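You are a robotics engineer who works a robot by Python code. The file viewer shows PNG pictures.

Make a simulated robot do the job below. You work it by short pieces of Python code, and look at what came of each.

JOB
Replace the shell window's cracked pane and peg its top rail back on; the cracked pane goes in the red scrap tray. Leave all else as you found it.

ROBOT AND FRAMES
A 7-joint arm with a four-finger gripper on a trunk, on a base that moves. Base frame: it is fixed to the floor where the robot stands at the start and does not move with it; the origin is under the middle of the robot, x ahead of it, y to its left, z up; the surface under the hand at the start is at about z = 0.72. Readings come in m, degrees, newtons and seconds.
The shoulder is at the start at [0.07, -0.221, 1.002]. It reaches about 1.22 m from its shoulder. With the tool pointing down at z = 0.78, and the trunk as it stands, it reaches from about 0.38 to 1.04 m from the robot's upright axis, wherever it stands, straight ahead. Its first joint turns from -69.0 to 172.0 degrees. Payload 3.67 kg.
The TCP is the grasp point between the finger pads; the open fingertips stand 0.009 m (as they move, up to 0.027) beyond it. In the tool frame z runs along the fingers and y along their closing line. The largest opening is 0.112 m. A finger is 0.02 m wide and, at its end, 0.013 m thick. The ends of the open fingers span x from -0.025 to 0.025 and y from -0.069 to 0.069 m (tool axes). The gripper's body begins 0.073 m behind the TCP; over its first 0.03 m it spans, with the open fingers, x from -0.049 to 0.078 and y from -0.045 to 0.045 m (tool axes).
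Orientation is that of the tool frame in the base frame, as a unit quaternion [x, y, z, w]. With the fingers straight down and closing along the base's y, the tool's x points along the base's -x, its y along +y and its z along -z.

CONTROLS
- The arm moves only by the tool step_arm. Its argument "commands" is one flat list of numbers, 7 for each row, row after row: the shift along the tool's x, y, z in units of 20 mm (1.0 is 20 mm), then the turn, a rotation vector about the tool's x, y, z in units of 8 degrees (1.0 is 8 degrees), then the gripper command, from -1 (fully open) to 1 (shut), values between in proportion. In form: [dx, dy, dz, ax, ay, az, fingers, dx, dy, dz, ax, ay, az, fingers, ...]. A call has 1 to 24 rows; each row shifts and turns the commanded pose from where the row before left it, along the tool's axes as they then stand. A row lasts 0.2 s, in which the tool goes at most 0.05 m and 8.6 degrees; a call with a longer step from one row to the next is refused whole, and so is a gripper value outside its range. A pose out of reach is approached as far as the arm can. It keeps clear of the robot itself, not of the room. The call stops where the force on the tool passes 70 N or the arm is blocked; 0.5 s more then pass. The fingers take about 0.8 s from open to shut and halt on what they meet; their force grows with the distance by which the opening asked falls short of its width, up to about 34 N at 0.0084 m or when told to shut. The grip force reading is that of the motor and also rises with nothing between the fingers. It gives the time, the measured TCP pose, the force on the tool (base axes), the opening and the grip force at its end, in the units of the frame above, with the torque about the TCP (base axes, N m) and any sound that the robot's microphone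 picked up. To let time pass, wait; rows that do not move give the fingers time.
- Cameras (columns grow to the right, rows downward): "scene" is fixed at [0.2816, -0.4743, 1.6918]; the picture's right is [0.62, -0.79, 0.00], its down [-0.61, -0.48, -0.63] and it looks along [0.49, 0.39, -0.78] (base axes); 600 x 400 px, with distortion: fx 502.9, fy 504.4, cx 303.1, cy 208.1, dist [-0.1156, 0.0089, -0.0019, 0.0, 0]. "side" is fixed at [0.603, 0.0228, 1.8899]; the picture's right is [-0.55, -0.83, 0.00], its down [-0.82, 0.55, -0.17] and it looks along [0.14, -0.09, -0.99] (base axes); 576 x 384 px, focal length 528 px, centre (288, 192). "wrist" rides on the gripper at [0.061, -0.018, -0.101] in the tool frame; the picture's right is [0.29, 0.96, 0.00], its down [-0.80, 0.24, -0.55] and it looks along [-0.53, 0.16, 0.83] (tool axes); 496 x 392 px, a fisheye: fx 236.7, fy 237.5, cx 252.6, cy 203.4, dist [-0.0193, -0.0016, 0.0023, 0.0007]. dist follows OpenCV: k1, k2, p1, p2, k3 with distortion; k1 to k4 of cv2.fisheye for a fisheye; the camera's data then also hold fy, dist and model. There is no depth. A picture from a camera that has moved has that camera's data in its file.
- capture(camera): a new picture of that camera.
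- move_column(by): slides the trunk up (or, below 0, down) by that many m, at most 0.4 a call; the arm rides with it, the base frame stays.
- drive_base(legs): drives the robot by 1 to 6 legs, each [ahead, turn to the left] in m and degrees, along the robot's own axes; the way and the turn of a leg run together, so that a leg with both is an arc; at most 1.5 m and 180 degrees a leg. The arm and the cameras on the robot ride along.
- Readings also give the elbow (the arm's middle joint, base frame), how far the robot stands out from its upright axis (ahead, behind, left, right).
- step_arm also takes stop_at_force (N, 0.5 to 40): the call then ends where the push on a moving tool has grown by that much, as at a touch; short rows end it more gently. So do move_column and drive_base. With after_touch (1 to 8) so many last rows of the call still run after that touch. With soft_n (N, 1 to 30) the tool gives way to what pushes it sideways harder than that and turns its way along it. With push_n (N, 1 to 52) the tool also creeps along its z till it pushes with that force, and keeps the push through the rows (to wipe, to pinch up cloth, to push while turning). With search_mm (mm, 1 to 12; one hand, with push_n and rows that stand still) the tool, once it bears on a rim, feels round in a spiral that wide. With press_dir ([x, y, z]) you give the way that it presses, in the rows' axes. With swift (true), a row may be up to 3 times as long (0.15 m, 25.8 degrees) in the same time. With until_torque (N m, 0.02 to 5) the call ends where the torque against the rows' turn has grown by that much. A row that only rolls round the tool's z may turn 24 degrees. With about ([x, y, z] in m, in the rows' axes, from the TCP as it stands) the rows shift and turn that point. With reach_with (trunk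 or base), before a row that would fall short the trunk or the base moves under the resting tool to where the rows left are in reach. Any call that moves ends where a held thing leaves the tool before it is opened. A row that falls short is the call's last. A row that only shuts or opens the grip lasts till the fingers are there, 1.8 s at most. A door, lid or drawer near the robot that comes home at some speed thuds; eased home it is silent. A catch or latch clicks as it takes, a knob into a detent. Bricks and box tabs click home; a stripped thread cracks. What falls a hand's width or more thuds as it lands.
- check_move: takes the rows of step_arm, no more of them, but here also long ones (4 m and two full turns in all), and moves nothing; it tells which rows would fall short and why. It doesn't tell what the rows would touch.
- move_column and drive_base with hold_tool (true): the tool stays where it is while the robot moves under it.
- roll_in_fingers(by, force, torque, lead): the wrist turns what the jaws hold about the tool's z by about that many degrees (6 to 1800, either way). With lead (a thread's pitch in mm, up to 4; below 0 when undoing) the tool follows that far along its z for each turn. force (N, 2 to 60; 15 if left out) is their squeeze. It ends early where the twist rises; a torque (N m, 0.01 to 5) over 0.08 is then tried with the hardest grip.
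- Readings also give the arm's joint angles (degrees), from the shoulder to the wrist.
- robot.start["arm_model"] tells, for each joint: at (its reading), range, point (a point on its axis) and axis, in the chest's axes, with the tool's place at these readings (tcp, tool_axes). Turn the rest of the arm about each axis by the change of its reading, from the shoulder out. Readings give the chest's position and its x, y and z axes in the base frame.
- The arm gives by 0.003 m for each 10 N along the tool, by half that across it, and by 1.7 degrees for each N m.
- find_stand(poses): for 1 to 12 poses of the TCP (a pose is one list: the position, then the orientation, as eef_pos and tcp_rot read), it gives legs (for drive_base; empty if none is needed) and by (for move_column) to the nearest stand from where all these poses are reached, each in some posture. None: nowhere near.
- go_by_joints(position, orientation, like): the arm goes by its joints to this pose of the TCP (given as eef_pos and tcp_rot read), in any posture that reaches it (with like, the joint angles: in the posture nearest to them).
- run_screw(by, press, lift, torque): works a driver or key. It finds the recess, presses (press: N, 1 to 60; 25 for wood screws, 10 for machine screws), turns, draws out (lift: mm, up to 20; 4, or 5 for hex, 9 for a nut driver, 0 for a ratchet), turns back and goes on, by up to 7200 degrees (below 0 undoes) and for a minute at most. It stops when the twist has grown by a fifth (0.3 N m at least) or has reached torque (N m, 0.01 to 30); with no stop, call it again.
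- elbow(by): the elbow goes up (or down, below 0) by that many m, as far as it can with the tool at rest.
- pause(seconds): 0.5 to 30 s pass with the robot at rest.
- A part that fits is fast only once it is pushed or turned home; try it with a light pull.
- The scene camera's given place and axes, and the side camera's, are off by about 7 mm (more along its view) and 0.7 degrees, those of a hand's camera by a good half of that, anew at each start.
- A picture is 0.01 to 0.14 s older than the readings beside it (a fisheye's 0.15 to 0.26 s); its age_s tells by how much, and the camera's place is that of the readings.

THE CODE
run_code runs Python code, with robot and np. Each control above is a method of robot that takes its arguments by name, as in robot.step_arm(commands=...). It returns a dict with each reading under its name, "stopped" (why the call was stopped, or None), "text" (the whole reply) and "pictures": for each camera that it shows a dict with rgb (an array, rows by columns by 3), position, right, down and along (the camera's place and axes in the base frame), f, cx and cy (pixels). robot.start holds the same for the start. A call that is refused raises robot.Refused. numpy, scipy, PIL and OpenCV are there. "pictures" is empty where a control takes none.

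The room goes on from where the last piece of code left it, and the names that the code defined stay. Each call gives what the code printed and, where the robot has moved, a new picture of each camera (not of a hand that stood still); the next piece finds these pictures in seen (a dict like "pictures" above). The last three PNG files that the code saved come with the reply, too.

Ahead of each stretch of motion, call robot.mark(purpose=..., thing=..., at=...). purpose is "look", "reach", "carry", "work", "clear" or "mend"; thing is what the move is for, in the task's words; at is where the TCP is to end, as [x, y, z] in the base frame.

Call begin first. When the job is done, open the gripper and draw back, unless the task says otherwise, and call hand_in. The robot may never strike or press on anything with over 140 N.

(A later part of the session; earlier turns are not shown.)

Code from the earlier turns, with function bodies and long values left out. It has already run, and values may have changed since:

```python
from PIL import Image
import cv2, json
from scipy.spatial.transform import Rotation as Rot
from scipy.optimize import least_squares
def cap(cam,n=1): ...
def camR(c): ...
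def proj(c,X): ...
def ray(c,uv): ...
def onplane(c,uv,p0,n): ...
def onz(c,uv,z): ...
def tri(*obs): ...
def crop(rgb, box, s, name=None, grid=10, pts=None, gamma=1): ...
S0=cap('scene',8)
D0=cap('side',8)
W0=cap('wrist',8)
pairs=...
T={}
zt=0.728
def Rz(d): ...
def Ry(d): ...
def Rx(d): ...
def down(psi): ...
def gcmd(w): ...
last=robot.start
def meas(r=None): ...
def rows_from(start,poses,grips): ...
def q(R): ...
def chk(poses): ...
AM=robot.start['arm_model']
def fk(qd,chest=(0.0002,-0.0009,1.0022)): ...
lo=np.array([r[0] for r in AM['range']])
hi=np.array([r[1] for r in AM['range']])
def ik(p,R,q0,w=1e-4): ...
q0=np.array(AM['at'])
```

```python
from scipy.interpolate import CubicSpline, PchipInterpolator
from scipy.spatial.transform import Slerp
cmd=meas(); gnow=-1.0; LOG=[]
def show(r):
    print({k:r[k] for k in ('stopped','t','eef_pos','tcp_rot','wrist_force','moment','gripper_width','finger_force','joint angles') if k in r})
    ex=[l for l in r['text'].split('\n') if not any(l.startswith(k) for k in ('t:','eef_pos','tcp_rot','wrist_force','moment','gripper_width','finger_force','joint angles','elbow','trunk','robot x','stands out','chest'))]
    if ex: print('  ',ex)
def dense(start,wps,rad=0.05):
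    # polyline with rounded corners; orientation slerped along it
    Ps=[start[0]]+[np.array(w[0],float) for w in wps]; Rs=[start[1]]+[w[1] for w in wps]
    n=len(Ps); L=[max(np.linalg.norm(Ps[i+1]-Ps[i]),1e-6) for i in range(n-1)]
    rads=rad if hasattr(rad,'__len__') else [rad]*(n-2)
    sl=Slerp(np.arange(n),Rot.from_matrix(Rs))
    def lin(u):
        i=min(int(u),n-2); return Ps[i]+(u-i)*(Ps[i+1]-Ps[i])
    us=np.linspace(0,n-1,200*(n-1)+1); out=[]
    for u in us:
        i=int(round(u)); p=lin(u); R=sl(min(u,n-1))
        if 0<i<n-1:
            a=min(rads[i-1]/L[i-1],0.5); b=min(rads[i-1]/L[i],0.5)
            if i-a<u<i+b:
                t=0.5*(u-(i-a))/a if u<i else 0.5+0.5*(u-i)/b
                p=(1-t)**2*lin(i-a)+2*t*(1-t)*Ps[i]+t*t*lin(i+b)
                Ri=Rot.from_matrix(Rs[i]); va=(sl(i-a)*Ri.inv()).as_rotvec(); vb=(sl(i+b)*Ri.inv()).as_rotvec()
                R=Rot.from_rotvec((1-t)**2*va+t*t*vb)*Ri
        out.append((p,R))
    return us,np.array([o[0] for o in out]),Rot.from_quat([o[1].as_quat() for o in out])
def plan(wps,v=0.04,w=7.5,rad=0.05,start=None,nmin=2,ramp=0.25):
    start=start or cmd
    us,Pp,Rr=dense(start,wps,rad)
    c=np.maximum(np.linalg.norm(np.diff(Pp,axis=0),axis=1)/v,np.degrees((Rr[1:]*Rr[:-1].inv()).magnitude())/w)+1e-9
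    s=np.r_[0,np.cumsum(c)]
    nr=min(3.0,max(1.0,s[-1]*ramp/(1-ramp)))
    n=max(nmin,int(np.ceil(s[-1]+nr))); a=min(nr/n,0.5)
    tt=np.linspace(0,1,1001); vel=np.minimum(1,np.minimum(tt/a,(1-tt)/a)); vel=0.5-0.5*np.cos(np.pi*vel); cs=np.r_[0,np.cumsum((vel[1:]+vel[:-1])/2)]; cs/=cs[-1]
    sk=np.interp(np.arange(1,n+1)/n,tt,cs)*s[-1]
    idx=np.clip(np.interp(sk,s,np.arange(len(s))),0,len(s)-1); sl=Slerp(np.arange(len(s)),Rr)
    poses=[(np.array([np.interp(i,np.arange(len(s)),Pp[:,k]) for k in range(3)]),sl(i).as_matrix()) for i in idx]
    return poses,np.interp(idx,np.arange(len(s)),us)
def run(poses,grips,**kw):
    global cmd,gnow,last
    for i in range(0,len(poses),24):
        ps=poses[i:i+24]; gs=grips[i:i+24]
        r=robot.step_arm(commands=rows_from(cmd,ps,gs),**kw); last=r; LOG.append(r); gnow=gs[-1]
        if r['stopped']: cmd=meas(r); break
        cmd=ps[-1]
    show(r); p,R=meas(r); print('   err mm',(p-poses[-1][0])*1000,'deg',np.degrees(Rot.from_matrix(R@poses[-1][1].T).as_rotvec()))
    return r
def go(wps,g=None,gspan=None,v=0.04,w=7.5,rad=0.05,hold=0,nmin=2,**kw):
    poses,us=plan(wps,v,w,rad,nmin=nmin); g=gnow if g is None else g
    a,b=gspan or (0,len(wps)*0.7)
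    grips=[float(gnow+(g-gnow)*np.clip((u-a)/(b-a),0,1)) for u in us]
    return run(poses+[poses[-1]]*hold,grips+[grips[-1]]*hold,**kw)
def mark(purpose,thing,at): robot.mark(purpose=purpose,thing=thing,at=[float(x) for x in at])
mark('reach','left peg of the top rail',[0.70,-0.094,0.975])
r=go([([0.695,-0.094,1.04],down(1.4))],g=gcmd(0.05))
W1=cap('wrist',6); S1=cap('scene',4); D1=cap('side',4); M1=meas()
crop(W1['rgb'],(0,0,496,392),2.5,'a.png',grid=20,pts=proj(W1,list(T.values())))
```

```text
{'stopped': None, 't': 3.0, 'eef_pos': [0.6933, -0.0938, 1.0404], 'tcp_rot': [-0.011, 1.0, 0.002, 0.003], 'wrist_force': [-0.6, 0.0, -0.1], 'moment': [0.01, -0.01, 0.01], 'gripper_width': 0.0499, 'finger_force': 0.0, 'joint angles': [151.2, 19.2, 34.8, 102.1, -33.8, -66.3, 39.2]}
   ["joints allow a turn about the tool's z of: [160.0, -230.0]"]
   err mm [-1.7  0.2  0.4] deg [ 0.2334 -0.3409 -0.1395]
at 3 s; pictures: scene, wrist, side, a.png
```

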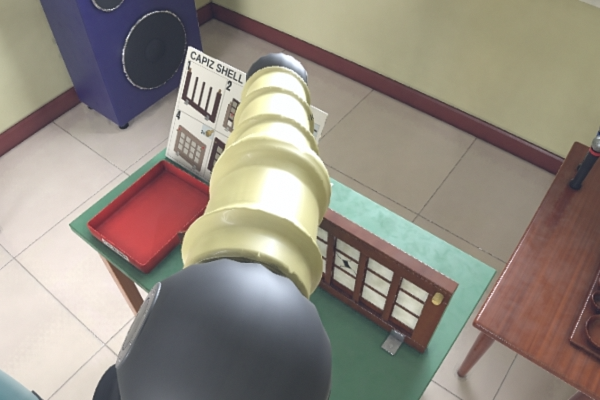

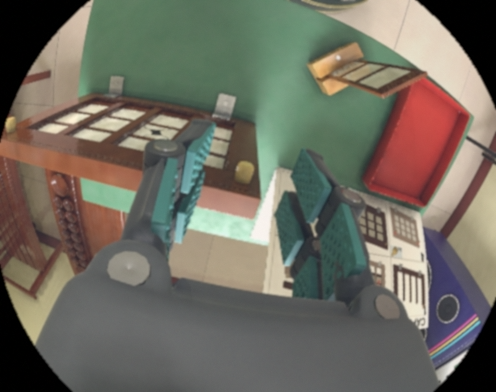

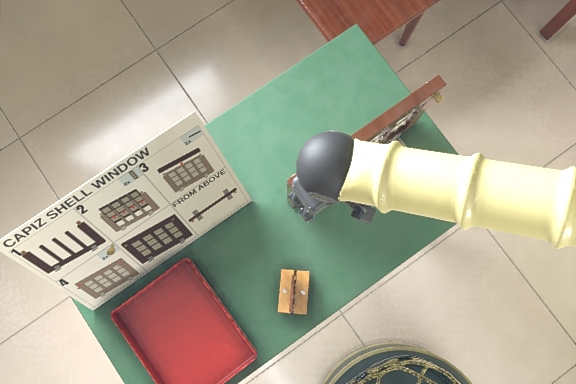

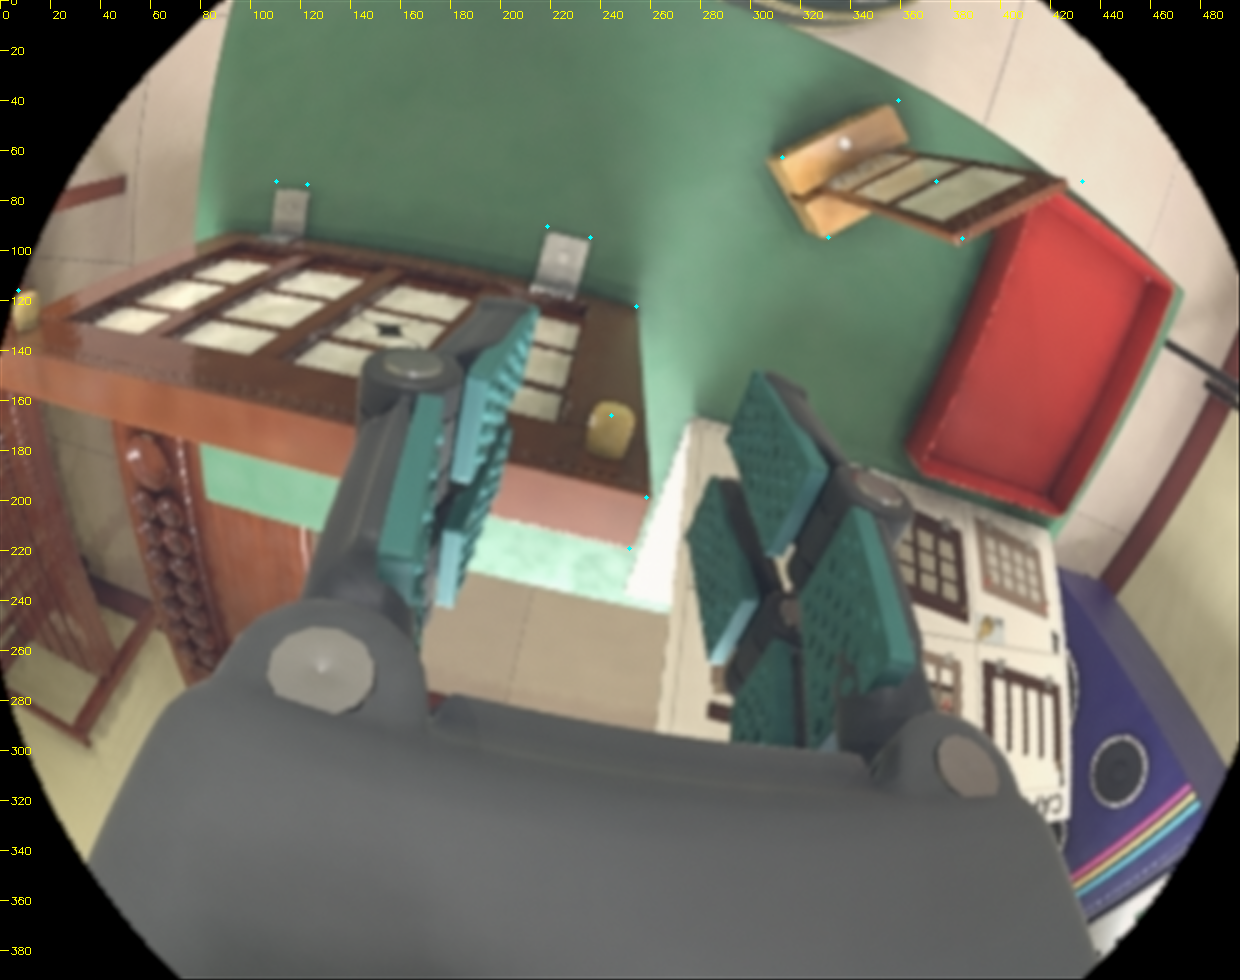

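```python
crop(W1['rgb'],(170,80,345,280),6,'a.png',grid=10,gamma=0.8)
crop(W1['rgb'],(295,30,440,115),8,'b.png',grid=10,gamma=0.9)
a=crop(W0['rgb'],(160,75,245,160),7); b=crop(W1['rgb'],(60,55,145,140),7,gamma=0.8)
Image.fromarray(np.hstack([a,b])).save('c.png')
for W,M in ((W0,meas(robot.start)),(W1,M1)):
    print(M[1].T@(W['position']-M[0]), camR(W)@M[1])
```

```text
[ 0.0617 -0.02   -0.1015] [[ 0.2884  0.9576 -0.0023]
 [-0.7962  0.2385 -0.5561]
 [-0.532   0.1622  0.8312]]
[ 0.0588 -0.0185 -0.1004] [[ 0.289   0.9573 -0.002 ]
 [-0.7985  0.2399 -0.552 ]
 [-0.528   0.161   0.8338]]
at 3 s; pictures: a.png, b.png, c.png
```

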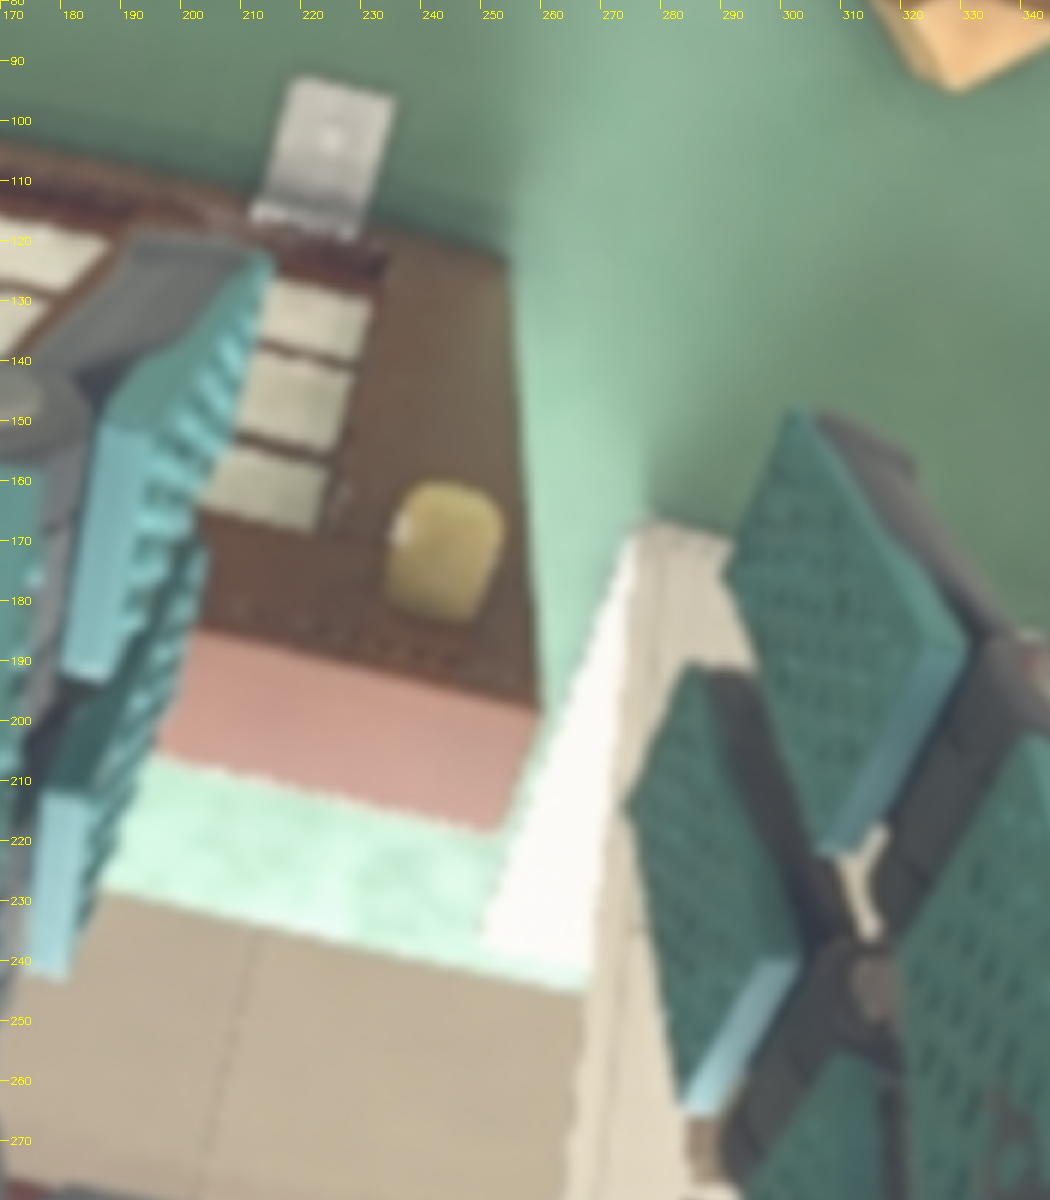

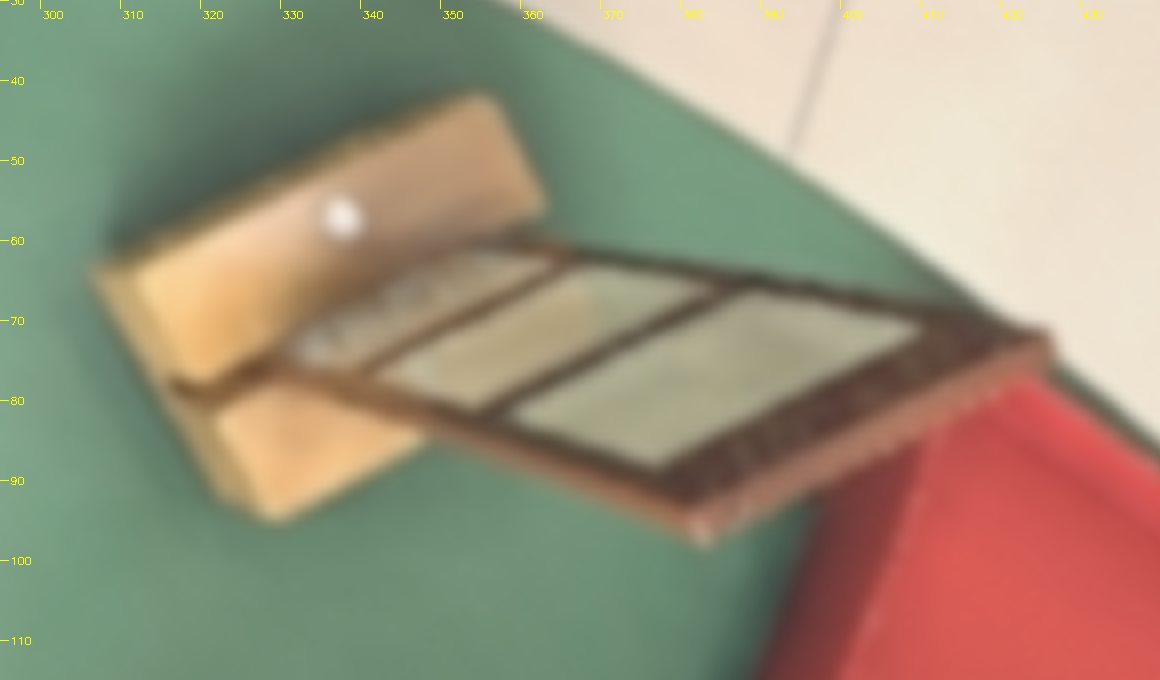

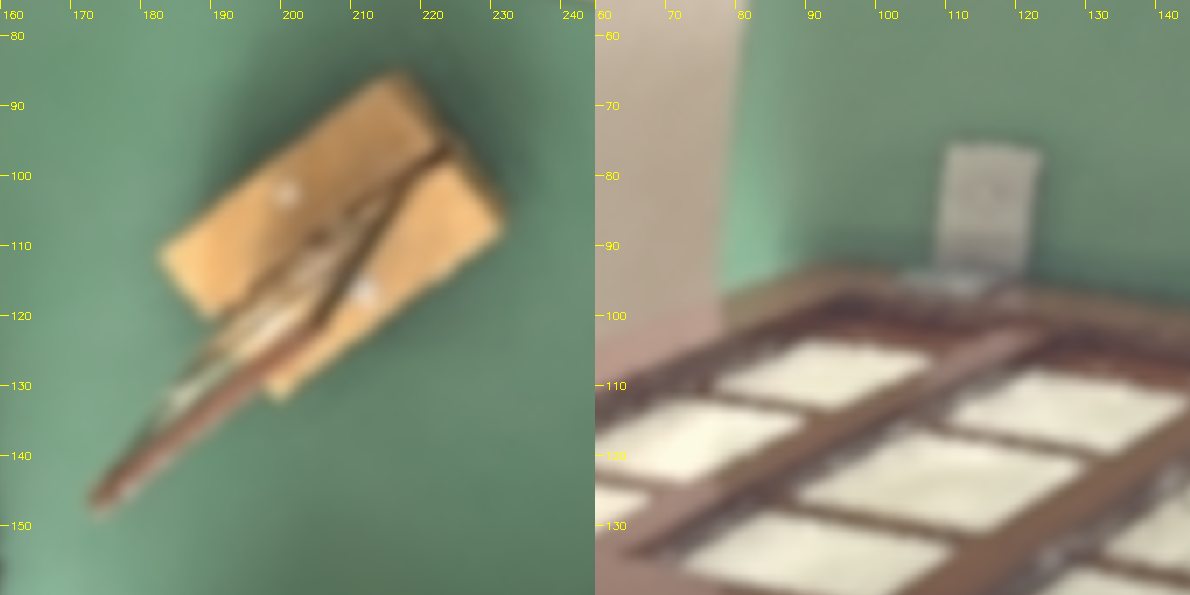

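```python
MP=np.array([0.061,-0.0183,-0.101]); 
_r=np.array([0.2887,0.9574,0]);_r/=np.linalg.norm(_r); _a=np.array([-0.9574*0.5535,0.2887*0.5535,0.8328]);_a/=np.linalg.norm(_a); MR=np.array([_r,np.cross(_a,_r),_a])
def toolfromcam(W):
    U,_,Vt=np.linalg.svd(camR(W).T@MR); R=U@Vt; return np.array(W['position'])-R@MP,R
print(toolfromcam(W0)[0],toolfromcam(W1)[0],fk(last['joint angles'],last['chest position'])[0],last['chest position'],last['robot x, y, heading'])
def mk(c,pos,R):
    d=dict(c); d['position']=pos; d['right'],d['down'],d['along']=R; return d
def adj(c,d): return mk(c,np.array(c['position'])+d[:3],camR(c)@Rot.from_rotvec(d[3:]).as_matrix().T)
def wcam(c,pose,m):
    p,R=pose; return mk(c,p+R@(MP+m[:3]),MR@Rot.from_rotvec(m[3:]).as_matrix().T@R.T)
def perturb(pose,d): return pose[0]+d[:3],Rot.from_rotvec(d[3:]).as_matrix()@pose[1]
def avgpose(a,b): return (a[0]+b[0])/2,Rot.from_matrix([a[1],b[1]]).mean().as_matrix()
PAR={} # name:(init,sigma)
def addp(n,v,s): PAR[n]=(np.atleast_1d(np.array(v,float)),np.broadcast_to(np.array(s,float),np.atleast_1d(v).shape).copy())
d2=np.radians
addp('scene',np.zeros(6),[.006]*3+[d2(.5)]*3); addp('side',np.zeros(6),[.006]*3+[d2(.5)]*3); addp('mount',np.zeros(6),[.003]*3+[d2(.35)]*3)
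addp('win',[0.736,-0.247,d2(1.4)],[.05,.05,.1]); addp('zt',0.722,.01); addp('H',0.246,.03); addp('L',0.342,.03); addp('th',0.023,.01)
addp('foot',[0.04,0.109,0.015,0.003],[.01,.01,.003,.001]); addp('hold',[0.582,0.023,d2(-38)],[.05,.05,.1]); addp('hdim',[0.045,0.03,0.04],.01)
addp('pad',[0.025,0.005,0.025,-0.003],[.0005,.0007,.003,.01]); addp('padw',0,.0005)
def Wn(P,u,v,z): # u: depth into window from the front face, v: along to the left, z above the table
    w=P['win']; c,s=np.cos(w[2]),np.sin(w[2]); return np.array([w[0]+c*u-s*v,w[1]+s*u+c*v,P['zt'][0]+z])
def Hn(P,a,b,z):
    w=P['hold']; c,s=np.cos(w[2]),np.sin(w[2]); return np.array([w[0]+c*a-s*b,w[1]+s*a+c*b,P['zt'][0]+z])
PT={'rBL':lambda P:Wn(P,P['th'][0],P['L'][0]/2,P['H'][0]),'rFL':lambda P:Wn(P,0,P['L'][0]/2,P['H'][0]),
 'rBR':lambda P:Wn(P,P['th'][0],-P['L'][0]/2,P['H'][0]),'rFR':lambda P:Wn(P,0,-P['L'][0]/2,P['H'][0]),'botFL':lambda P:Wn(P,0,P['L'][0]/2,0),
 'fL1':lambda P:Wn(P,-P['foot'][0],P['foot'][1]+P['foot'][2],P['foot'][3]),'fL2':lambda P:Wn(P,-P['foot'][0],P['foot'][1]-P['foot'][2],P['foot'][3]),
 'fR1':lambda P:Wn(P,-P['foot'][0],-P['foot'][1]+P['foot'][2],P['foot'][3]),'fR2':lambda P:Wn(P,-P['foot'][0],-P['foot'][1]-P['foot'][2],P['foot'][3]),
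 'hFR':lambda P:Hn(P,P['hdim'][0],-P['hdim'][1],P['hdim'][2]),'hFL':lambda P:Hn(P,-P['hdim'][0],-P['hdim'][1],P['hdim'][2]),
 'hBL':lambda P:Hn(P,-P['hdim'][0],P['hdim'][1],P['hdim'][2]),'hBR':lambda P:Hn(P,P['hdim'][0],P['hdim'][1],P['hdim'][2])}
def freept(n,X): addp(n,X,.05); PT[n]=(lambda n:lambda P:P[n])(n)
for n in ('paneTL','paneTR'): freept(n,T[n])
freept('scF',[0.57,0.01,0.77]); freept('scB',[0.595,0.04,0.77]); freept('brd',[0.797,-0.012,0.74]); freept('crack',[0.74,-0.21,0.85])
VIEWS={'S':S0,'D':D0}; WP={}
def addview(n,W,M):
    VIEWS[n]=W; WP[n]=avgpose(toolfromcam(W),M); addp('d'+n,np.zeros(6),[.0007]*3+[d2(.15)]*3)
addview('W0',W0,meas(robot.start)); addview('W1',W1,M1)
OBS=[]
for k,(a,b) in pairs.items():
    if k in PT: OBS+=[('S',k,a,.6),('D',k,b,.6)]
OBS+=[('S','scF',(209.4,286.7),.5),('D','scF',(302.8,292),.5),('D','scB',(284.2,290.3),.5),('W0','scF',(201,102.5),.5),('W0','scB',(212,116.7),.5),('W1','scF',(337.6,57.2),.5),
 ('W0','hFR',(182.3,111.3),.7),('W0','hFL',(215.5,85.3),1.2),('W0','hBL',(231.5,108),1),('W0','hBR',(199.8,132.7),.7),('W0','paneTR',(173,147.8),.8),('W0','paneTL',(205.5,121.3),1.2),
 ('W1','hFR',(311.3,63.5),.8),('W1','hFL',(356,41),.7),('W1','hBR',(329,95.7),.7),('W1','paneTR',(382,96.3),.8),('W1','paneTL',(426.5,72.7),.8),
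 ('W1','fL1',(236,96),.6),('W1','fL2',(218.6,92.5),.6),('W1','fR1',(124,76.5),.6),('W1','fR2',(110,75.2),.6),('W1','rFL',(260.3,198.5),.6),('W1','rBL',(253.3,219.3),.6),('W1','botFL',(255,123),1),
 ('W0','fR1',(79.3,127.3),1),('W0','fR2',(72,126.8),1),
 ('S','crack',(345.5,263.7),.7),('W1','crack',(155.5,132),.8)]
PADOBS=[((1,0,2),(301.7,148.3)),((1,1,2),(290.3,175.8)),((1,0,3),(324.2,188.3)),((1,1,3),(305.8,221.7)),((1,-2,2),(284.3,190.5)),((1,-1,2),(273.8,214.2)),((1,-2,3),(297.5,240.3)),((1,-1,3),(283.3,265.3)),
 ((-1,0,2),(215.8,123.7)),((-1,1,2),(209.5,153.3)),((-1,0,3),(195,152)),((-1,1,3),(188,193.3)),((-1,-2,2),(204.7,170.8)),((-1,-2,3),(186.2,212.8)),((-1,-1,3),(181,243.3))]
EXTRA=[]
def cams(P):
    C={'S':adj(S0,P['scene']),'D':adj(D0,P['side'])}
    for n in WP: C[n]=wcam(VIEWS[n],perturb(WP[n],P['d'+n]),P['mount'])
    return C
def solve(verbose=True,P0=None):
    names=list(PAR); x0=np.concatenate([PAR[n][0] for n in names]); sg=np.concatenate([PAR[n][1] for n in names]); ix=np.cumsum([0]+[len(PAR[n][0]) for n in names])
    un=lambda z:{n:(x0+z*sg)[ix[i]:ix[i+1]] for i,n in enumerate(names)}
    def res(z,det=False):
        P=un(z); C=cams(P); o=[]
        for v,k,uv,s in OBS: o.append((proj(C[v],PT[k](P))[0]-uv)/s)
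        ct=wcam(W1,(np.zeros(3),np.eye(3)),P['mount']); pd=P['pad']
        for (sy,i,j),uv in PADOBS:
            x={0:pd[0],1:pd[1],-1:-pd[0],-2:-pd[1]}[i]; o.append((proj(ct,[x,sy*(0.025+P['padw'][0]),pd[j]])[0]-uv)/1.0)
        if det: return o
        return np.concatenate(o+[np.atleast_1d(f(P,C)) for f in EXTRA]+[z])
    z0=np.zeros(len(x0))
    if P0 is not None: z0=(np.concatenate([P0.get(n,PAR[n][0]) for n in names])-x0)/sg
    s=least_squares(res,z0,loss='soft_l1',f_scale=2); P=un(s.x); sd=np.sqrt(np.diag(np.linalg.inv(s.jac.T@s.jac)))*sg
    if verbose:
        for i,n in enumerate(names): print(n,P[n],'+-',sd[ix[i]:ix[i+1]])
        o=res(s.x,True); lab=[(v,k) for v,k,_,_ in OBS]+[p[0] for p in PADOBS]
        print('rms',np.sqrt(np.mean(np.square(o))),[(l,e.round(1)) for l,e in zip(lab,o) if np.abs(e).max()>1.8])
    return P
PP=solve(); C=cams(PP)
```

```text
[0.5278 0.1071 1.1575] [ 0.6952 -0.0938  1.0397] [ 0.6935 -0.0945  1.0387] [0.0003, -0.0009, 1.0021] [0.0028, -0.002, -0.0]
scene [ 0.0019  0.005  -0.0019 -0.005   0.0002  0.0141] +- [0.0038 0.004  0.0038 0.0032 0.0039 0.0041]
side [0.0053 0.0003 0.0022 0.0016 0.0004 0.0034] +- [0.0035 0.0031 0.0038 0.0029 0.0034 0.0039]
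mount [-0.0011  0.0029 -0.0002 -0.0023  0.0051  0.001 ] +- [0.0011 0.0005 0.0022 0.0028 0.0038 0.0032]
win [ 0.7387 -0.2413  0.0292] +- [0.002  0.0012 0.004 ]
zt [0.7224] +- [0.004]
H [0.2508] +- [0.0023]
L [0.3412] +- [0.0019]
th [0.0223] +- [0.0006]
foot [0.0391 0.1092 0.0152 0.003 ] +- [0.0009 0.0007 0.0004 0.001 ]
hold [ 0.5828  0.0278 -0.6642] +- [0.0017 0.0012 0.0077]
hdim [0.0451 0.0302 0.0382] +- [0.0004 0.0004 0.0024]
pad [ 0.0242  0.0054  0.0264 -0.0194] +- [0.0004 0.0002 0.0024 0.0021]
padw [0.001] +- [0.0005]
paneTL [0.5608 0.0522 0.9334] +- [0.0016 0.0013 0.0029]
paneTR [0.6122 0.0121 0.9332] +- [0.0015 0.0011 0.0029]
scF [0.5704 0.0122 0.7622] +- [0.0018 0.0013 0.0036]
scB [0.595  0.0429 0.7646] +- [0.002  0.0014 0.0064]
brd [ 0.797 -0.012  0.74 ] +- [0.05 0.05 0.05]
crack [ 0.7467 -0.2055  0.8554] +- [0.0023 0.0014 0.0042]
dW0 [ 0.      0.0001  0.      0.0003 -0.0001  0.0004] +- [0.0007 0.0007 0.0007 0.0023 0.0023 0.0024]
dW1 [-0.0001 -0.0002 -0.      0.0009 -0.0001 -0.001 ] +- [0.0007 0.0007 0.0007 0.0022 0.0023 0.0024]
rms 0.5723369218841827 [((-1, 1, 2), array([-2.2, -0.2])), ((-1, 0, 3), array([2.1, 0.5]))]
at 3 s; pictures: none, as the robot has not moved
```

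```python
from scipy.ndimage import map_coordinates
def cyl(c0,ax,r,l,n=36):
    ax=np.array(ax,float); e1=np.cross(ax,[0,0,1.]); e1/=np.linalg.norm(e1); e2=np.cross(ax,e1); t=np.linspace(0,2*np.pi,n,endpoint=False)
    ring=r*(np.outer(np.cos(t),e1)+np.outer(np.sin(t),e2)); return np.vstack([c0+ring,c0+ring+ax*l])
def blob(c,uv,R=20,thr=None,up=4):
    a=np.asarray(c['rgb'],np.float32); x0,y0=int(uv[0]-R),int(uv[1]-R)
    M=np.array([[up,0,-x0*up],[0,up,-y0*up]],float); im=cv2.warpAffine(a,M,(2*R*up,2*R*up),flags=cv2.INTER_CUBIC)
    f=np.minimum(im[...,0],im[...,1])-im[...,2]
    c0=f[R*up-6:R*up+6,R*up-6:R*up+6].mean()
    m=(f>(thr or c0*0.6)).astype(np.uint8); n,lab=cv2.connectedComponents(m); m=(lab==lab[R*up,R*up]).astype(np.uint8)
    cs,_=cv2.findContours(m,cv2.RETR_EXTERNAL,cv2.CHAIN_APPROX_NONE); return max(cs,key=len)[:,0,:]/up+[x0,y0]
DIRS=np.array([[np.cos(t),np.sin(t)] for t in np.linspace(0,2*np.pi,16,endpoint=False)])
def supp(pts): return (pts@DIRS.T).max(0)
B={('W1',1):blob(W1,(244,171),thr=30),('S',1):blob(S0,(292,210),12,thr=28),('S',-1):blob(S0,(437,298),12,thr=30),('D',-1):blob(D0,(438,97),12,thr=40),('D',1):blob(D0,(304,191),12,thr=45)}
addp('peg',[0.152,0.23,0.009,0.018],[.01,.01,.003,.005])
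def pegpts(P,s):
    g=P['peg']; w=P['win'][2]; return cyl(Wn(P,0,s*g[0],g[1]),[-np.cos(w),-np.sin(w),0],g[2],g[3])
for (v,s),b in B.items():
    EXTRA.append((lambda v,s,b:lambda P,C:(supp(proj(C[v],pegpts(P,s)))-supp(b))/1.5)(v,s,b))
PP=solve(P0=PP); C=cams(PP)
ims=[]
for (v,s),b in B.items():
    m=b.mean(0).astype(int); im=crop(VIEWS[v]['rgb'],(m[0]-16,m[1]-16,m[0]+16,m[1]+16),8,pts=proj(C[v],pegpts(PP,s)),grid=0)
    for p in b: cv2.circle(im,(int((p[0]-m[0]+16)*8),int((p[1]-m[1]+16)*8)),0,(255,0,0),-1)
    ims.append(im)
Image.fromarray(np.hstack(ims)).save('a.png')
print(Wn(PP,0,PP['peg'][0],PP['peg'][1]),Wn(PP,0,-PP['peg'][0],PP['peg'][1]))
```

```text
scene [ 0.0014  0.0035 -0.0017 -0.0037  0.0005  0.013 ] +- [0.0037 0.0038 0.0037 0.0031 0.0039 0.0041]
side [0.0055 0.0005 0.0022 0.0014 0.0007 0.0036] +- [0.0035 0.0031 0.0037 0.0029 0.0034 0.0038]
mount [-0.0012  0.0029 -0.0002 -0.0022  0.0054  0.0011] +- [0.0011 0.0005 0.0022 0.0027 0.0037 0.0032]
win [ 0.7385 -0.2415  0.029 ] +- [0.0019 0.0012 0.004 ]
zt [0.7217] +- [0.0039]
H [0.2513] +- [0.0023]
L [0.3417] +- [0.0018]
th [0.0225] +- [0.0006]
foot [0.0389 0.1093 0.0152 0.003 ] +- [0.0009 0.0007 0.0004 0.001 ]
hold [ 0.5827  0.0278 -0.6646] +- [0.0017 0.0012 0.0077]
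hdim [0.0451 0.0302 0.0389] +- [0.0004 0.0004 0.0023]
pad [ 0.0242  0.0054  0.0264 -0.0194] +- [0.0004 0.0002 0.0024 0.0021]
padw [0.001] +- [0.0005]
paneTL [0.5608 0.0521 0.9334] +- [0.0015 0.0013 0.0029]
paneTR [0.6122 0.0121 0.9332] +- [0.0015 0.0011 0.0029]
scF [0.5703 0.0122 0.7622] +- [0.0017 0.0012 0.0036]
scB [0.5949 0.0428 0.7646] +- [0.002  0.0014 0.0064]
brd [ 0.797 -0.012  0.74 ] +- [0.05 0.05 0.05]
crack [ 0.7471 -0.2059  0.8543] +- [0.0023 0.0014 0.0042]
dW0 [ 0.0001  0.0001  0.      0.0004 -0.0001  0.0004] +- [0.0007 0.0007 0.0007 0.0023 0.0023 0.0024]
dW1 [-0.0002 -0.0002 -0.      0.0009 -0.     -0.0009] +- [0.0007 0.0007 0.0007 0.0022 0.0023 0.0024]
peg [0.1542 0.2243 0.0064 0.0166] +- [0.0009 0.0024 0.0005 0.001 ]
rms 0.5901084888428777 [((-1, 1, 2), array([-2.2, -0.2])), ((-1, 0, 3), array([2.1, 0.5]))]
[ 0.734  -0.0874  0.946 ] [ 0.743  -0.3957  0.946 ]
at 3 s; pictures: a.png
```

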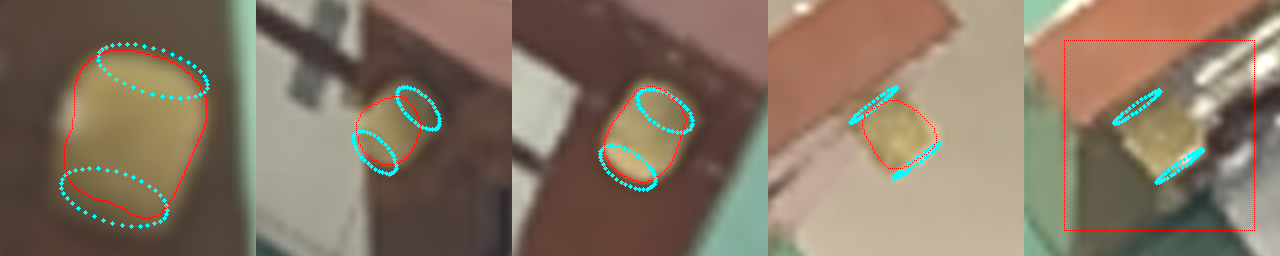

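```python
EXTRA.clear()
B={('W1',1):blob(W1,(244,171),thr=22),('S',1):blob(S0,(292,210),12,thr=20),('S',-1):blob(S0,(437,298),12,thr=22),('D',-1):blob(D0,(438,97),12,thr=32)}
def pegpts(P,s):
    g=P['peg']; w=P['win'][2]; ax=np.array([-np.cos(w),-np.sin(w),0]); c0=Wn(P,0,s*g[0],g[1])
    return np.vstack([cyl(c0,ax,g[2],g[3]-0.0015),cyl(c0,ax,g[2]-0.0015,g[3])])
for (v,s),b in B.items():
    print(v,s,np.ptp(b,axis=0))
    if np.ptp(b,axis=0).max()<(28 if v=='W1' else 17): EXTRA.append((lambda v,s,b:lambda P,C:(supp(proj(C[v],pegpts(P,s)))-supp(b))/1.5)(v,s,b))
PP=solve(False,P0=PP); C=cams(PP); print(PP['peg'],PP['win'],PP['zt'],PP['H'],PP['pad'],PP['mount'])
yaw=np.degrees(PP['win'][2])
tg=Wn(PP,-0.029,PP['peg'][0],PP['peg'][1]+0.022); print(tg)
assert abs(tg[0]-0.705)<0.004 and 0.964<tg[2]<0.976
mark('reach','left peg of the top rail',tg)
r=go([(tg+[-0.002,0,0.025],down(yaw)),(tg,down(yaw))],g=gcmd(0.04),v=0.025)
W2=cap('wrist',6); M2=meas(); print(cmd[0],M2[0],toolfromcam(W2)[0],fk(last['joint angles'],last['chest position'])[0])
c2=wcam(W2,avgpose(toolfromcam(W2),M2),PP['mount'])
crop(W2['rgb'],(170,80,345,280),6,'a.png',grid=10,gamma=0.8,pts=np.vstack([proj(c2,pegpts(PP,1)),proj(c2,[PT[k](PP) for k in PT])]))
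```

```text
W1 1 [19.75 23.  ]
S 1 [10.  10.5]
S -1 [11.5  13.25]
D -1 [11.25 10.75]
[0.1541 0.2248 0.0071 0.0174] [ 0.7381 -0.2416  0.029 ] [0.722] [0.2514] [ 0.0241  0.0054  0.0265 -0.0193] [-0.0012  0.003  -0.0002 -0.0019  0.0059  0.0011]
[ 0.7046 -0.0884  0.9688]
{'stopped': None, 't': 4.2, 'eef_pos': [0.7026, -0.0882, 0.9672], 'tcp_rot': [-0.016, 1.0, 0.002, -0.001], 'wrist_force': [-0.1, -0.4, 0.1], 'moment': [0.0, -0.01, 0.0], 'gripper_width': 0.0388, 'finger_force': 0.0, 'joint angles': [146.8, 17.9, 33.4, 104.2, -36.5, -59.8, 40.5]}
   ["joints allow a turn about the tool's z of: [160.0, -230.0]"]
   err mm [-2.0457  0.1742 -1.6483] deg [0.2275 0.1179 0.1726]
[ 0.7046 -0.0884  0.9688] [ 0.7026 -0.0882  0.9672] [ 0.7036 -0.0892  0.9684] [ 0.7027 -0.0889  0.9683]
at 4 s; pictures: scene, wrist, side, a.png
```

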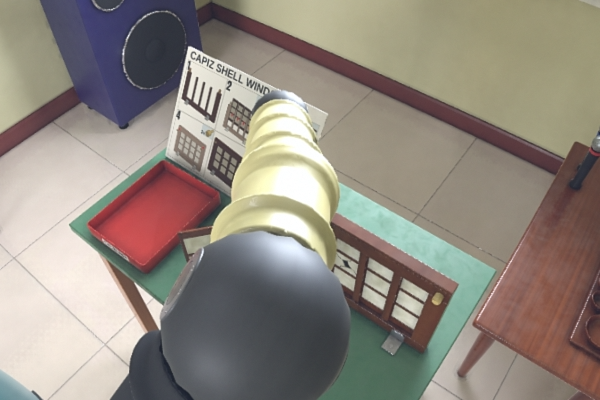

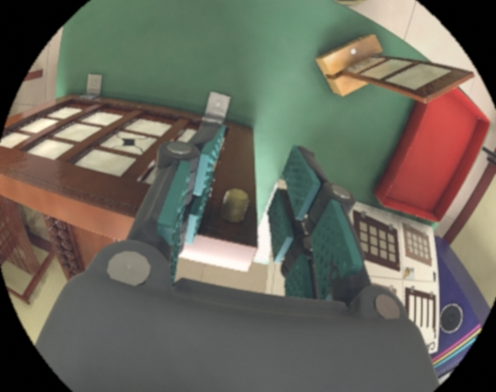

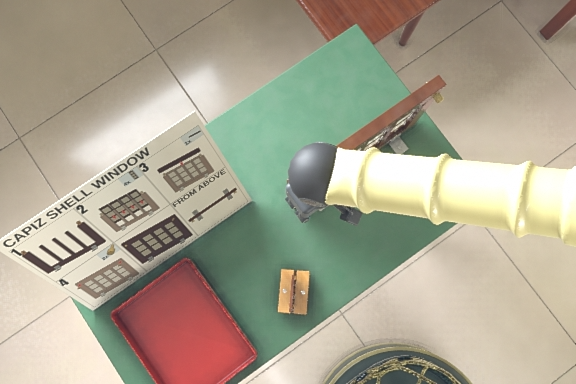

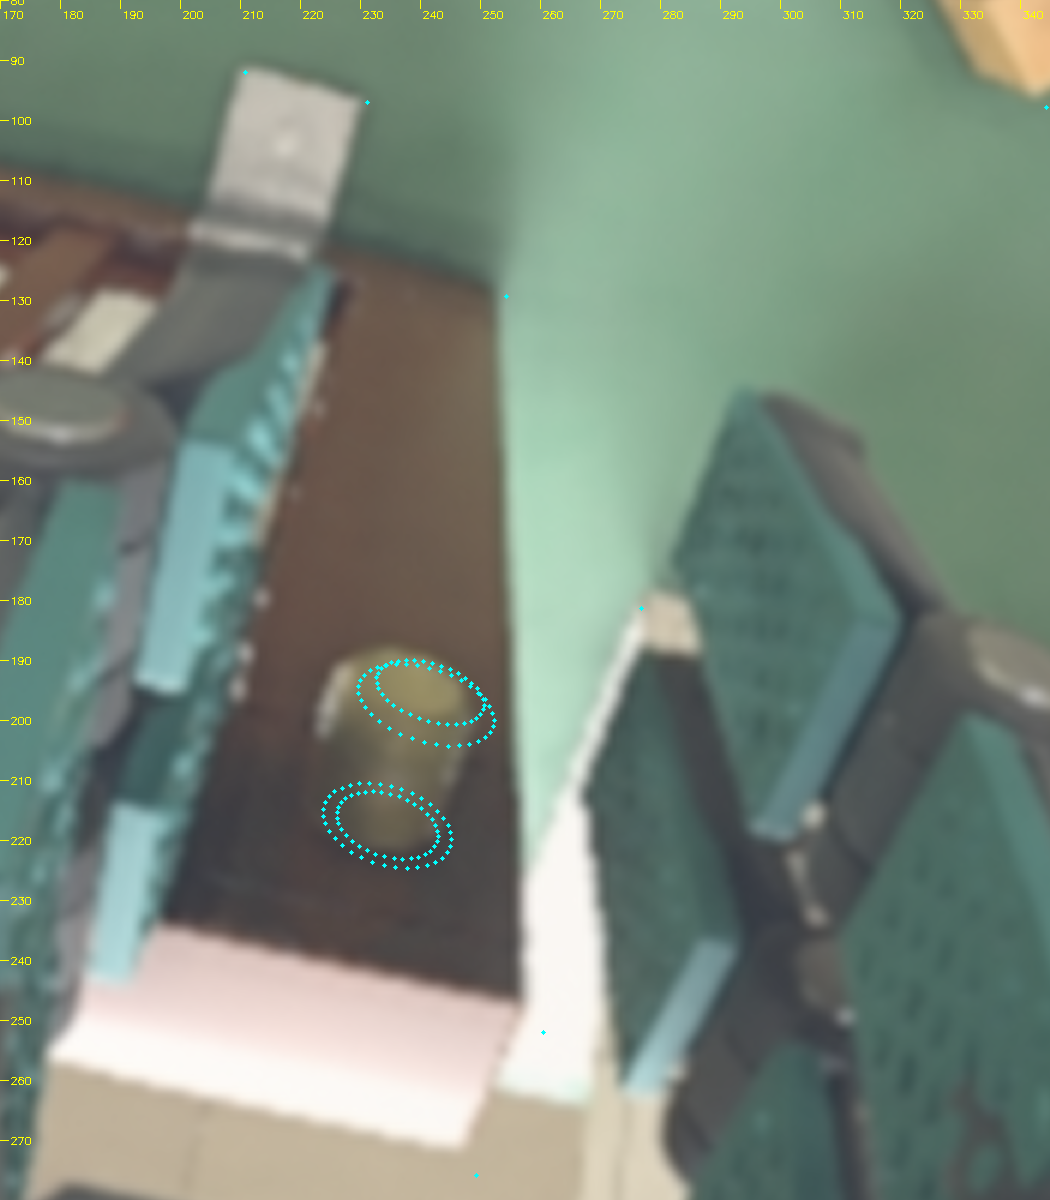

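```python
crop(W2['rgb'],(205,170,275,240),12,'a.png',grid=10,gamma=0.55)
crop(W2['rgb'],(305,25,485,115),6.5,'b.png',grid=10,gamma=0.9)
crop(W2['rgb'],(0,60,190,215),6,'c.png',grid=10,gamma=0.7)
```

```text
at 4 s; pictures: a.png, b.png, c.png
```

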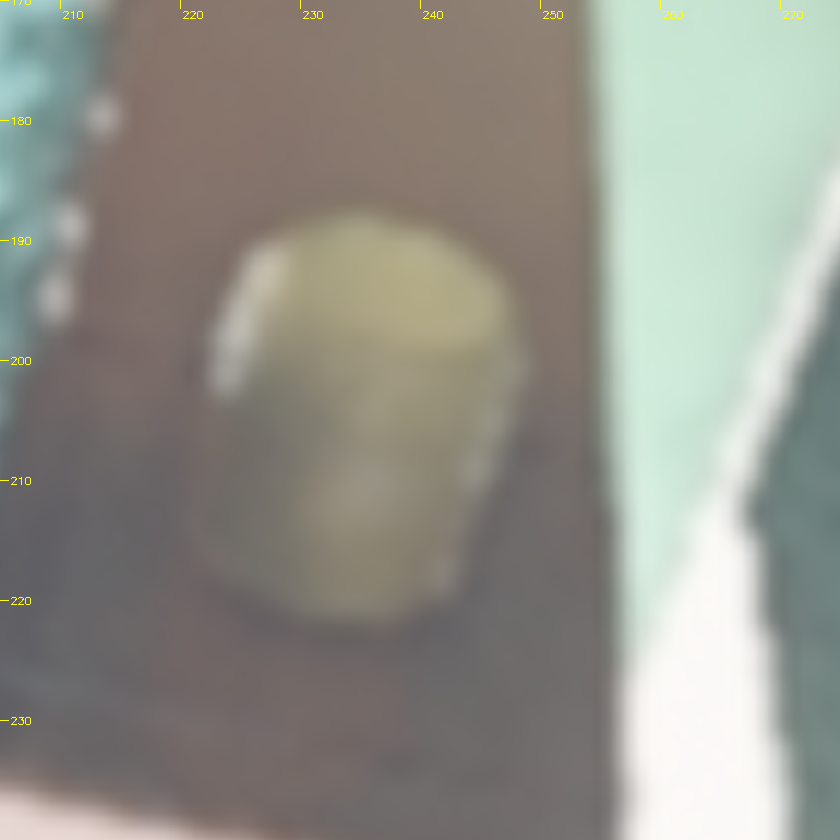

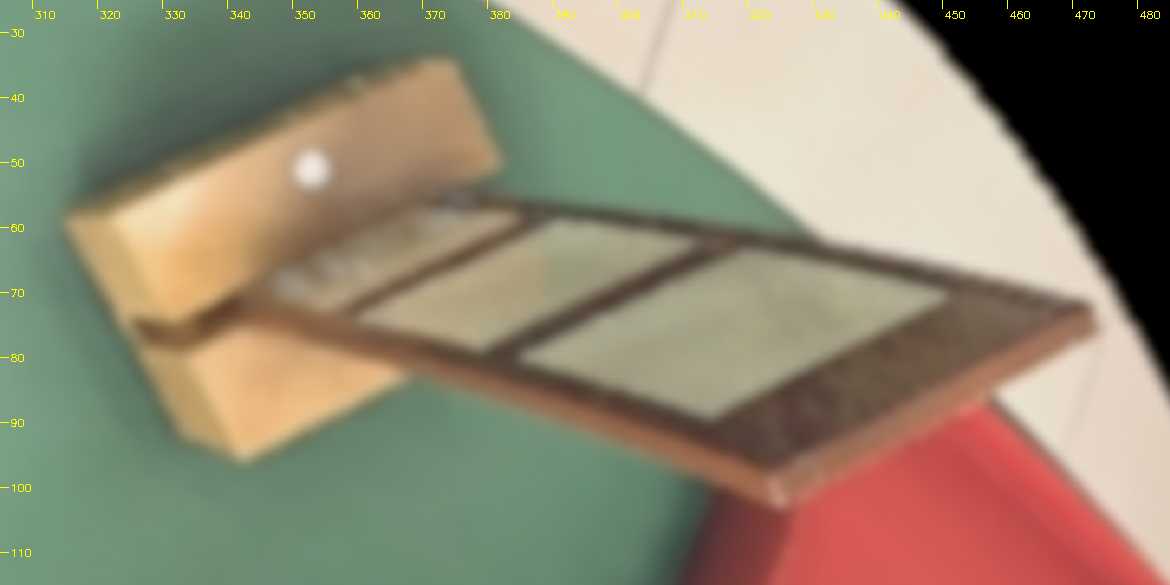

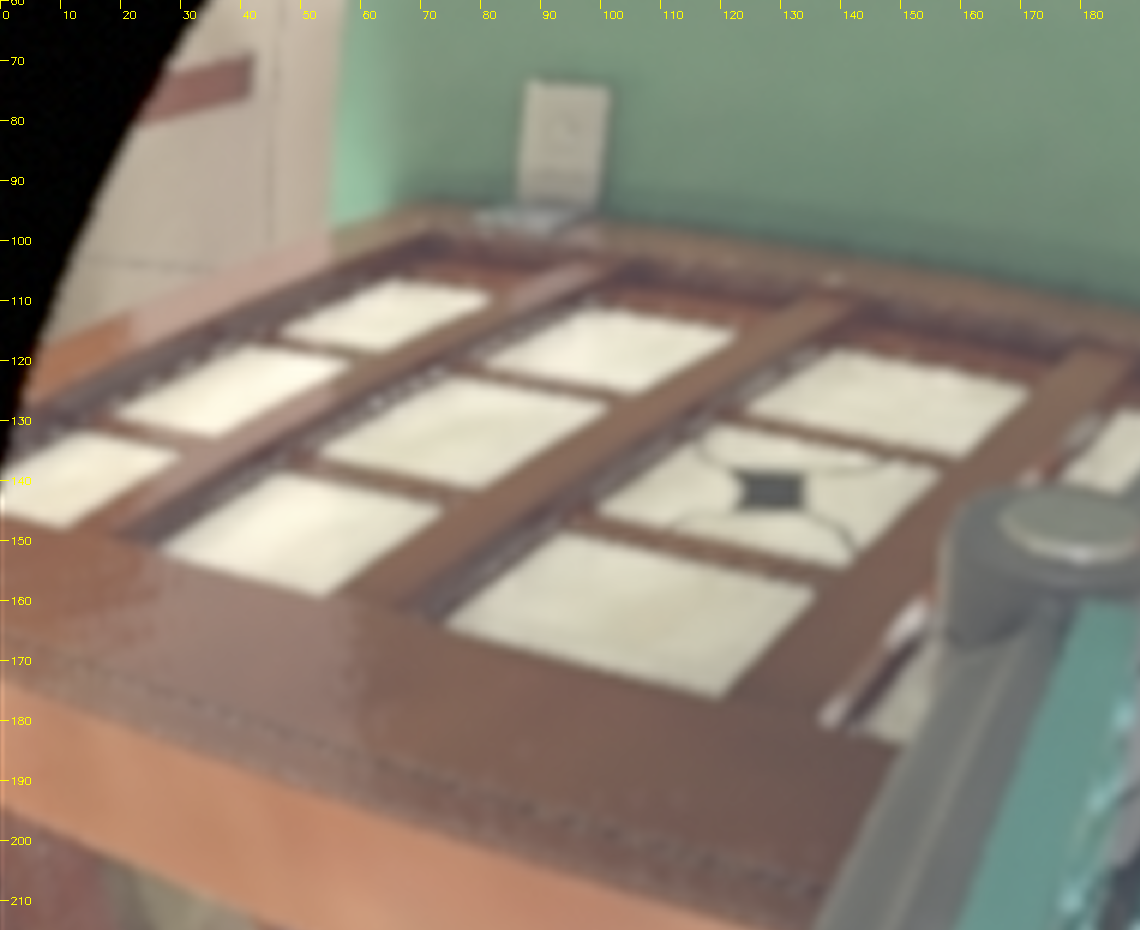

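```python
addview('W2',W2,M2)
OBS+=[('W2','fL1',(230.7,96.3),.6),('W2','fL2',(210,90.8),.6),('W2','rFL',(257.3,247.2),.5),('W2','rBL',(247.3,272),.5),('W2','botFL',(253,128),1),('W2','crack',(128.8,141.7),.6),
 ('W2','fR1',(101.8,74.3),.6),('W2','fR2',(87.7,73),.6),('W2','hFR',(322,57.8),.8),('W2','hFL',(374.5,33.2),.8),('W2','hBR',(342.4,96.6),.7),('W2','scF',(352.8,51),.5),('W2','paneTR',(423.8,101.3),.8),('W2','paneTL',(473.3,73.6),.8)]
b2=np.array([(355,210),(300,220),(250,248),(215,320),(187,500),(200,555),(270,610),(350,630),(410,622),(455,590),(490,480),(528,360),(510,285),(440,232)])/12+[205,170]
EXTRA.append(lambda P,C:(supp(proj(C['W2'],pegpts(P,1)))-supp(b2))/1.0)
# rail's top edges as lines
def lineres(c,A,Bp,uv):
    o,d=ray(c,uv); n=np.cross(A-o,Bp-o); return n@d/np.linalg.norm(n)*c['f']
for uv,(a,b) in (((0,173),('rFL','rFR')),((118,214.5),('rFL','rFR')),((0,194.5),('rBL','rBR')),((196,233.7),('rFL','rFR')),((178.5,256),('rBL','rBR'))):
    EXTRA.append((lambda uv,a,b:lambda P,C:lineres(C['W2'],PT[a](P),PT[b](P),uv)/0.8)(uv,a,b))
PP=solve(P0=PP); C=cams(PP)
p,R=perturb(WP['W2'],PP['dW2']); pc=Wn(PP,0,PP['peg'][0],PP['peg'][1]); print('tool',p,'peg base in tool',R.T@(pc-p),pc)
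```

```text
scene [ 0.0025  0.0023 -0.0006 -0.0047  0.003   0.0131] +- [0.0036 0.0035 0.0036 0.0028 0.0036 0.0038]
side [ 0.0063 -0.0001  0.0036  0.0016  0.0014  0.0025] +- [0.0034 0.003  0.0037 0.0028 0.0032 0.0035]
mount [-0.0012  0.003  -0.0001 -0.0022  0.0055  0.0024] +- [0.0011 0.0004 0.0022 0.0023 0.0032 0.0031]
win [ 0.7386 -0.243   0.0291] +- [0.0016 0.0011 0.0036]
zt [0.7186] +- [0.0036]
H [0.2527] +- [0.002]
L [0.3426] +- [0.0017]
th [0.0226] +- [0.0005]
foot [0.0392 0.1097 0.0154 0.003 ] +- [0.0008 0.0006 0.0003 0.0009]
hold [ 0.5825  0.0274 -0.6656] +- [0.0015 0.0011 0.0069]
hdim [0.0453 0.0303 0.0389] +- [0.0004 0.0004 0.0021]
pad [ 0.0242  0.0054  0.0265 -0.0192] +- [0.0004 0.0002 0.0024 0.0021]
padw [0.001] +- [0.0005]
paneTL [0.5608 0.0519 0.9304] +- [0.0014 0.0012 0.0027]
paneTR [0.6126 0.0117 0.9304] +- [0.0013 0.001  0.0027]
scF [0.5702 0.0117 0.7586] +- [0.0015 0.0011 0.0033]
scB [0.5948 0.0426 0.7618] +- [0.0018 0.0013 0.0063]
brd [ 0.797 -0.012  0.74 ] +- [0.05 0.05 0.05]
crack [ 0.7476 -0.207   0.8507] +- [0.0018 0.0013 0.0036]
dW0 [-0.0001  0.0002 -0.0001  0.0006  0.0008  0.0003] +- [0.0007 0.0007 0.0007 0.0022 0.0023 0.0024]
dW1 [-0.0001 -0.0011 -0.0012  0.0003  0.0003 -0.0008] +- [0.0005 0.0007 0.0008 0.0019 0.0021 0.0021]
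peg [0.1543 0.2268 0.0075 0.0171] +- [0.0008 0.002  0.0003 0.0007]
dW2 [ 0.0001  0.0008  0.0012  0.0004 -0.0012 -0.0006] +- [0.0006 0.0006 0.0008 0.0019 0.0022 0.002 ]
rms 0.5803361682522994 [((-1, 1, 2), array([-2.3, -0.2])), ((-1, 0, 3), array([2. , 0.6]))]
tool [ 0.7032 -0.0879  0.969 ] peg base in tool [-0.0309 -0.0019  0.0236] [ 0.7341 -0.0888  0.9454]
at 4 s; pictures: none, as the robot has not moved
```

```python
tg=cmd[0]+cmd[1]@np.array([-0.003,-0.0016,0.0025]); Rg=cmd[1]
mark('reach','left peg of the top rail',tg)
r=run([((cmd[0]+tg)/2,Rg),(tg,Rg),(tg,Rg),(tg,Rg),(tg,Rg),(tg,Rg)],[gcmd(0.032),gcmd(0.024),gcmd(0.016),1,1,1])
W3=cap('wrist',6); M3=meas(); print(cmd[0],M3[0],toolfromcam(W3)[0],fk(last['joint angles'],last['chest position'])[0])
crop(W3['rgb'],(170,110,320,290),6,'a.png',grid=10,gamma=0.6)
```

```text
{'stopped': None, 't': 5.7, 'eef_pos': [0.7059, -0.0895, 0.9651], 'tcp_rot': [-0.016, 1.0, 0.002, -0.001], 'wrist_force': [0.3, -1.0, 0.3], 'moment': [-0.03, 0.02, 0.0], 'gripper_width': 0.0149, 'finger_force': 34.0, 'joint angles': [146.5, 17.9, 33.2, 103.9, -36.5, -59.7, 40.2]}
   ['mean force: [-0.05, -0.45, 0.44]', "joints allow a turn about the tool's z of: [160.0, -230.0]"]
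   err mm [-1.7908  0.3866 -1.2483] deg [0.2275 0.1179 0.1726]
[ 0.7077 -0.0899  0.9663] [ 0.7059 -0.0895  0.9651] [ 0.7071 -0.0904  0.9653] [ 0.7055 -0.0905  0.9659]
at 6 s; pictures: scene, wrist, side, a.png
```

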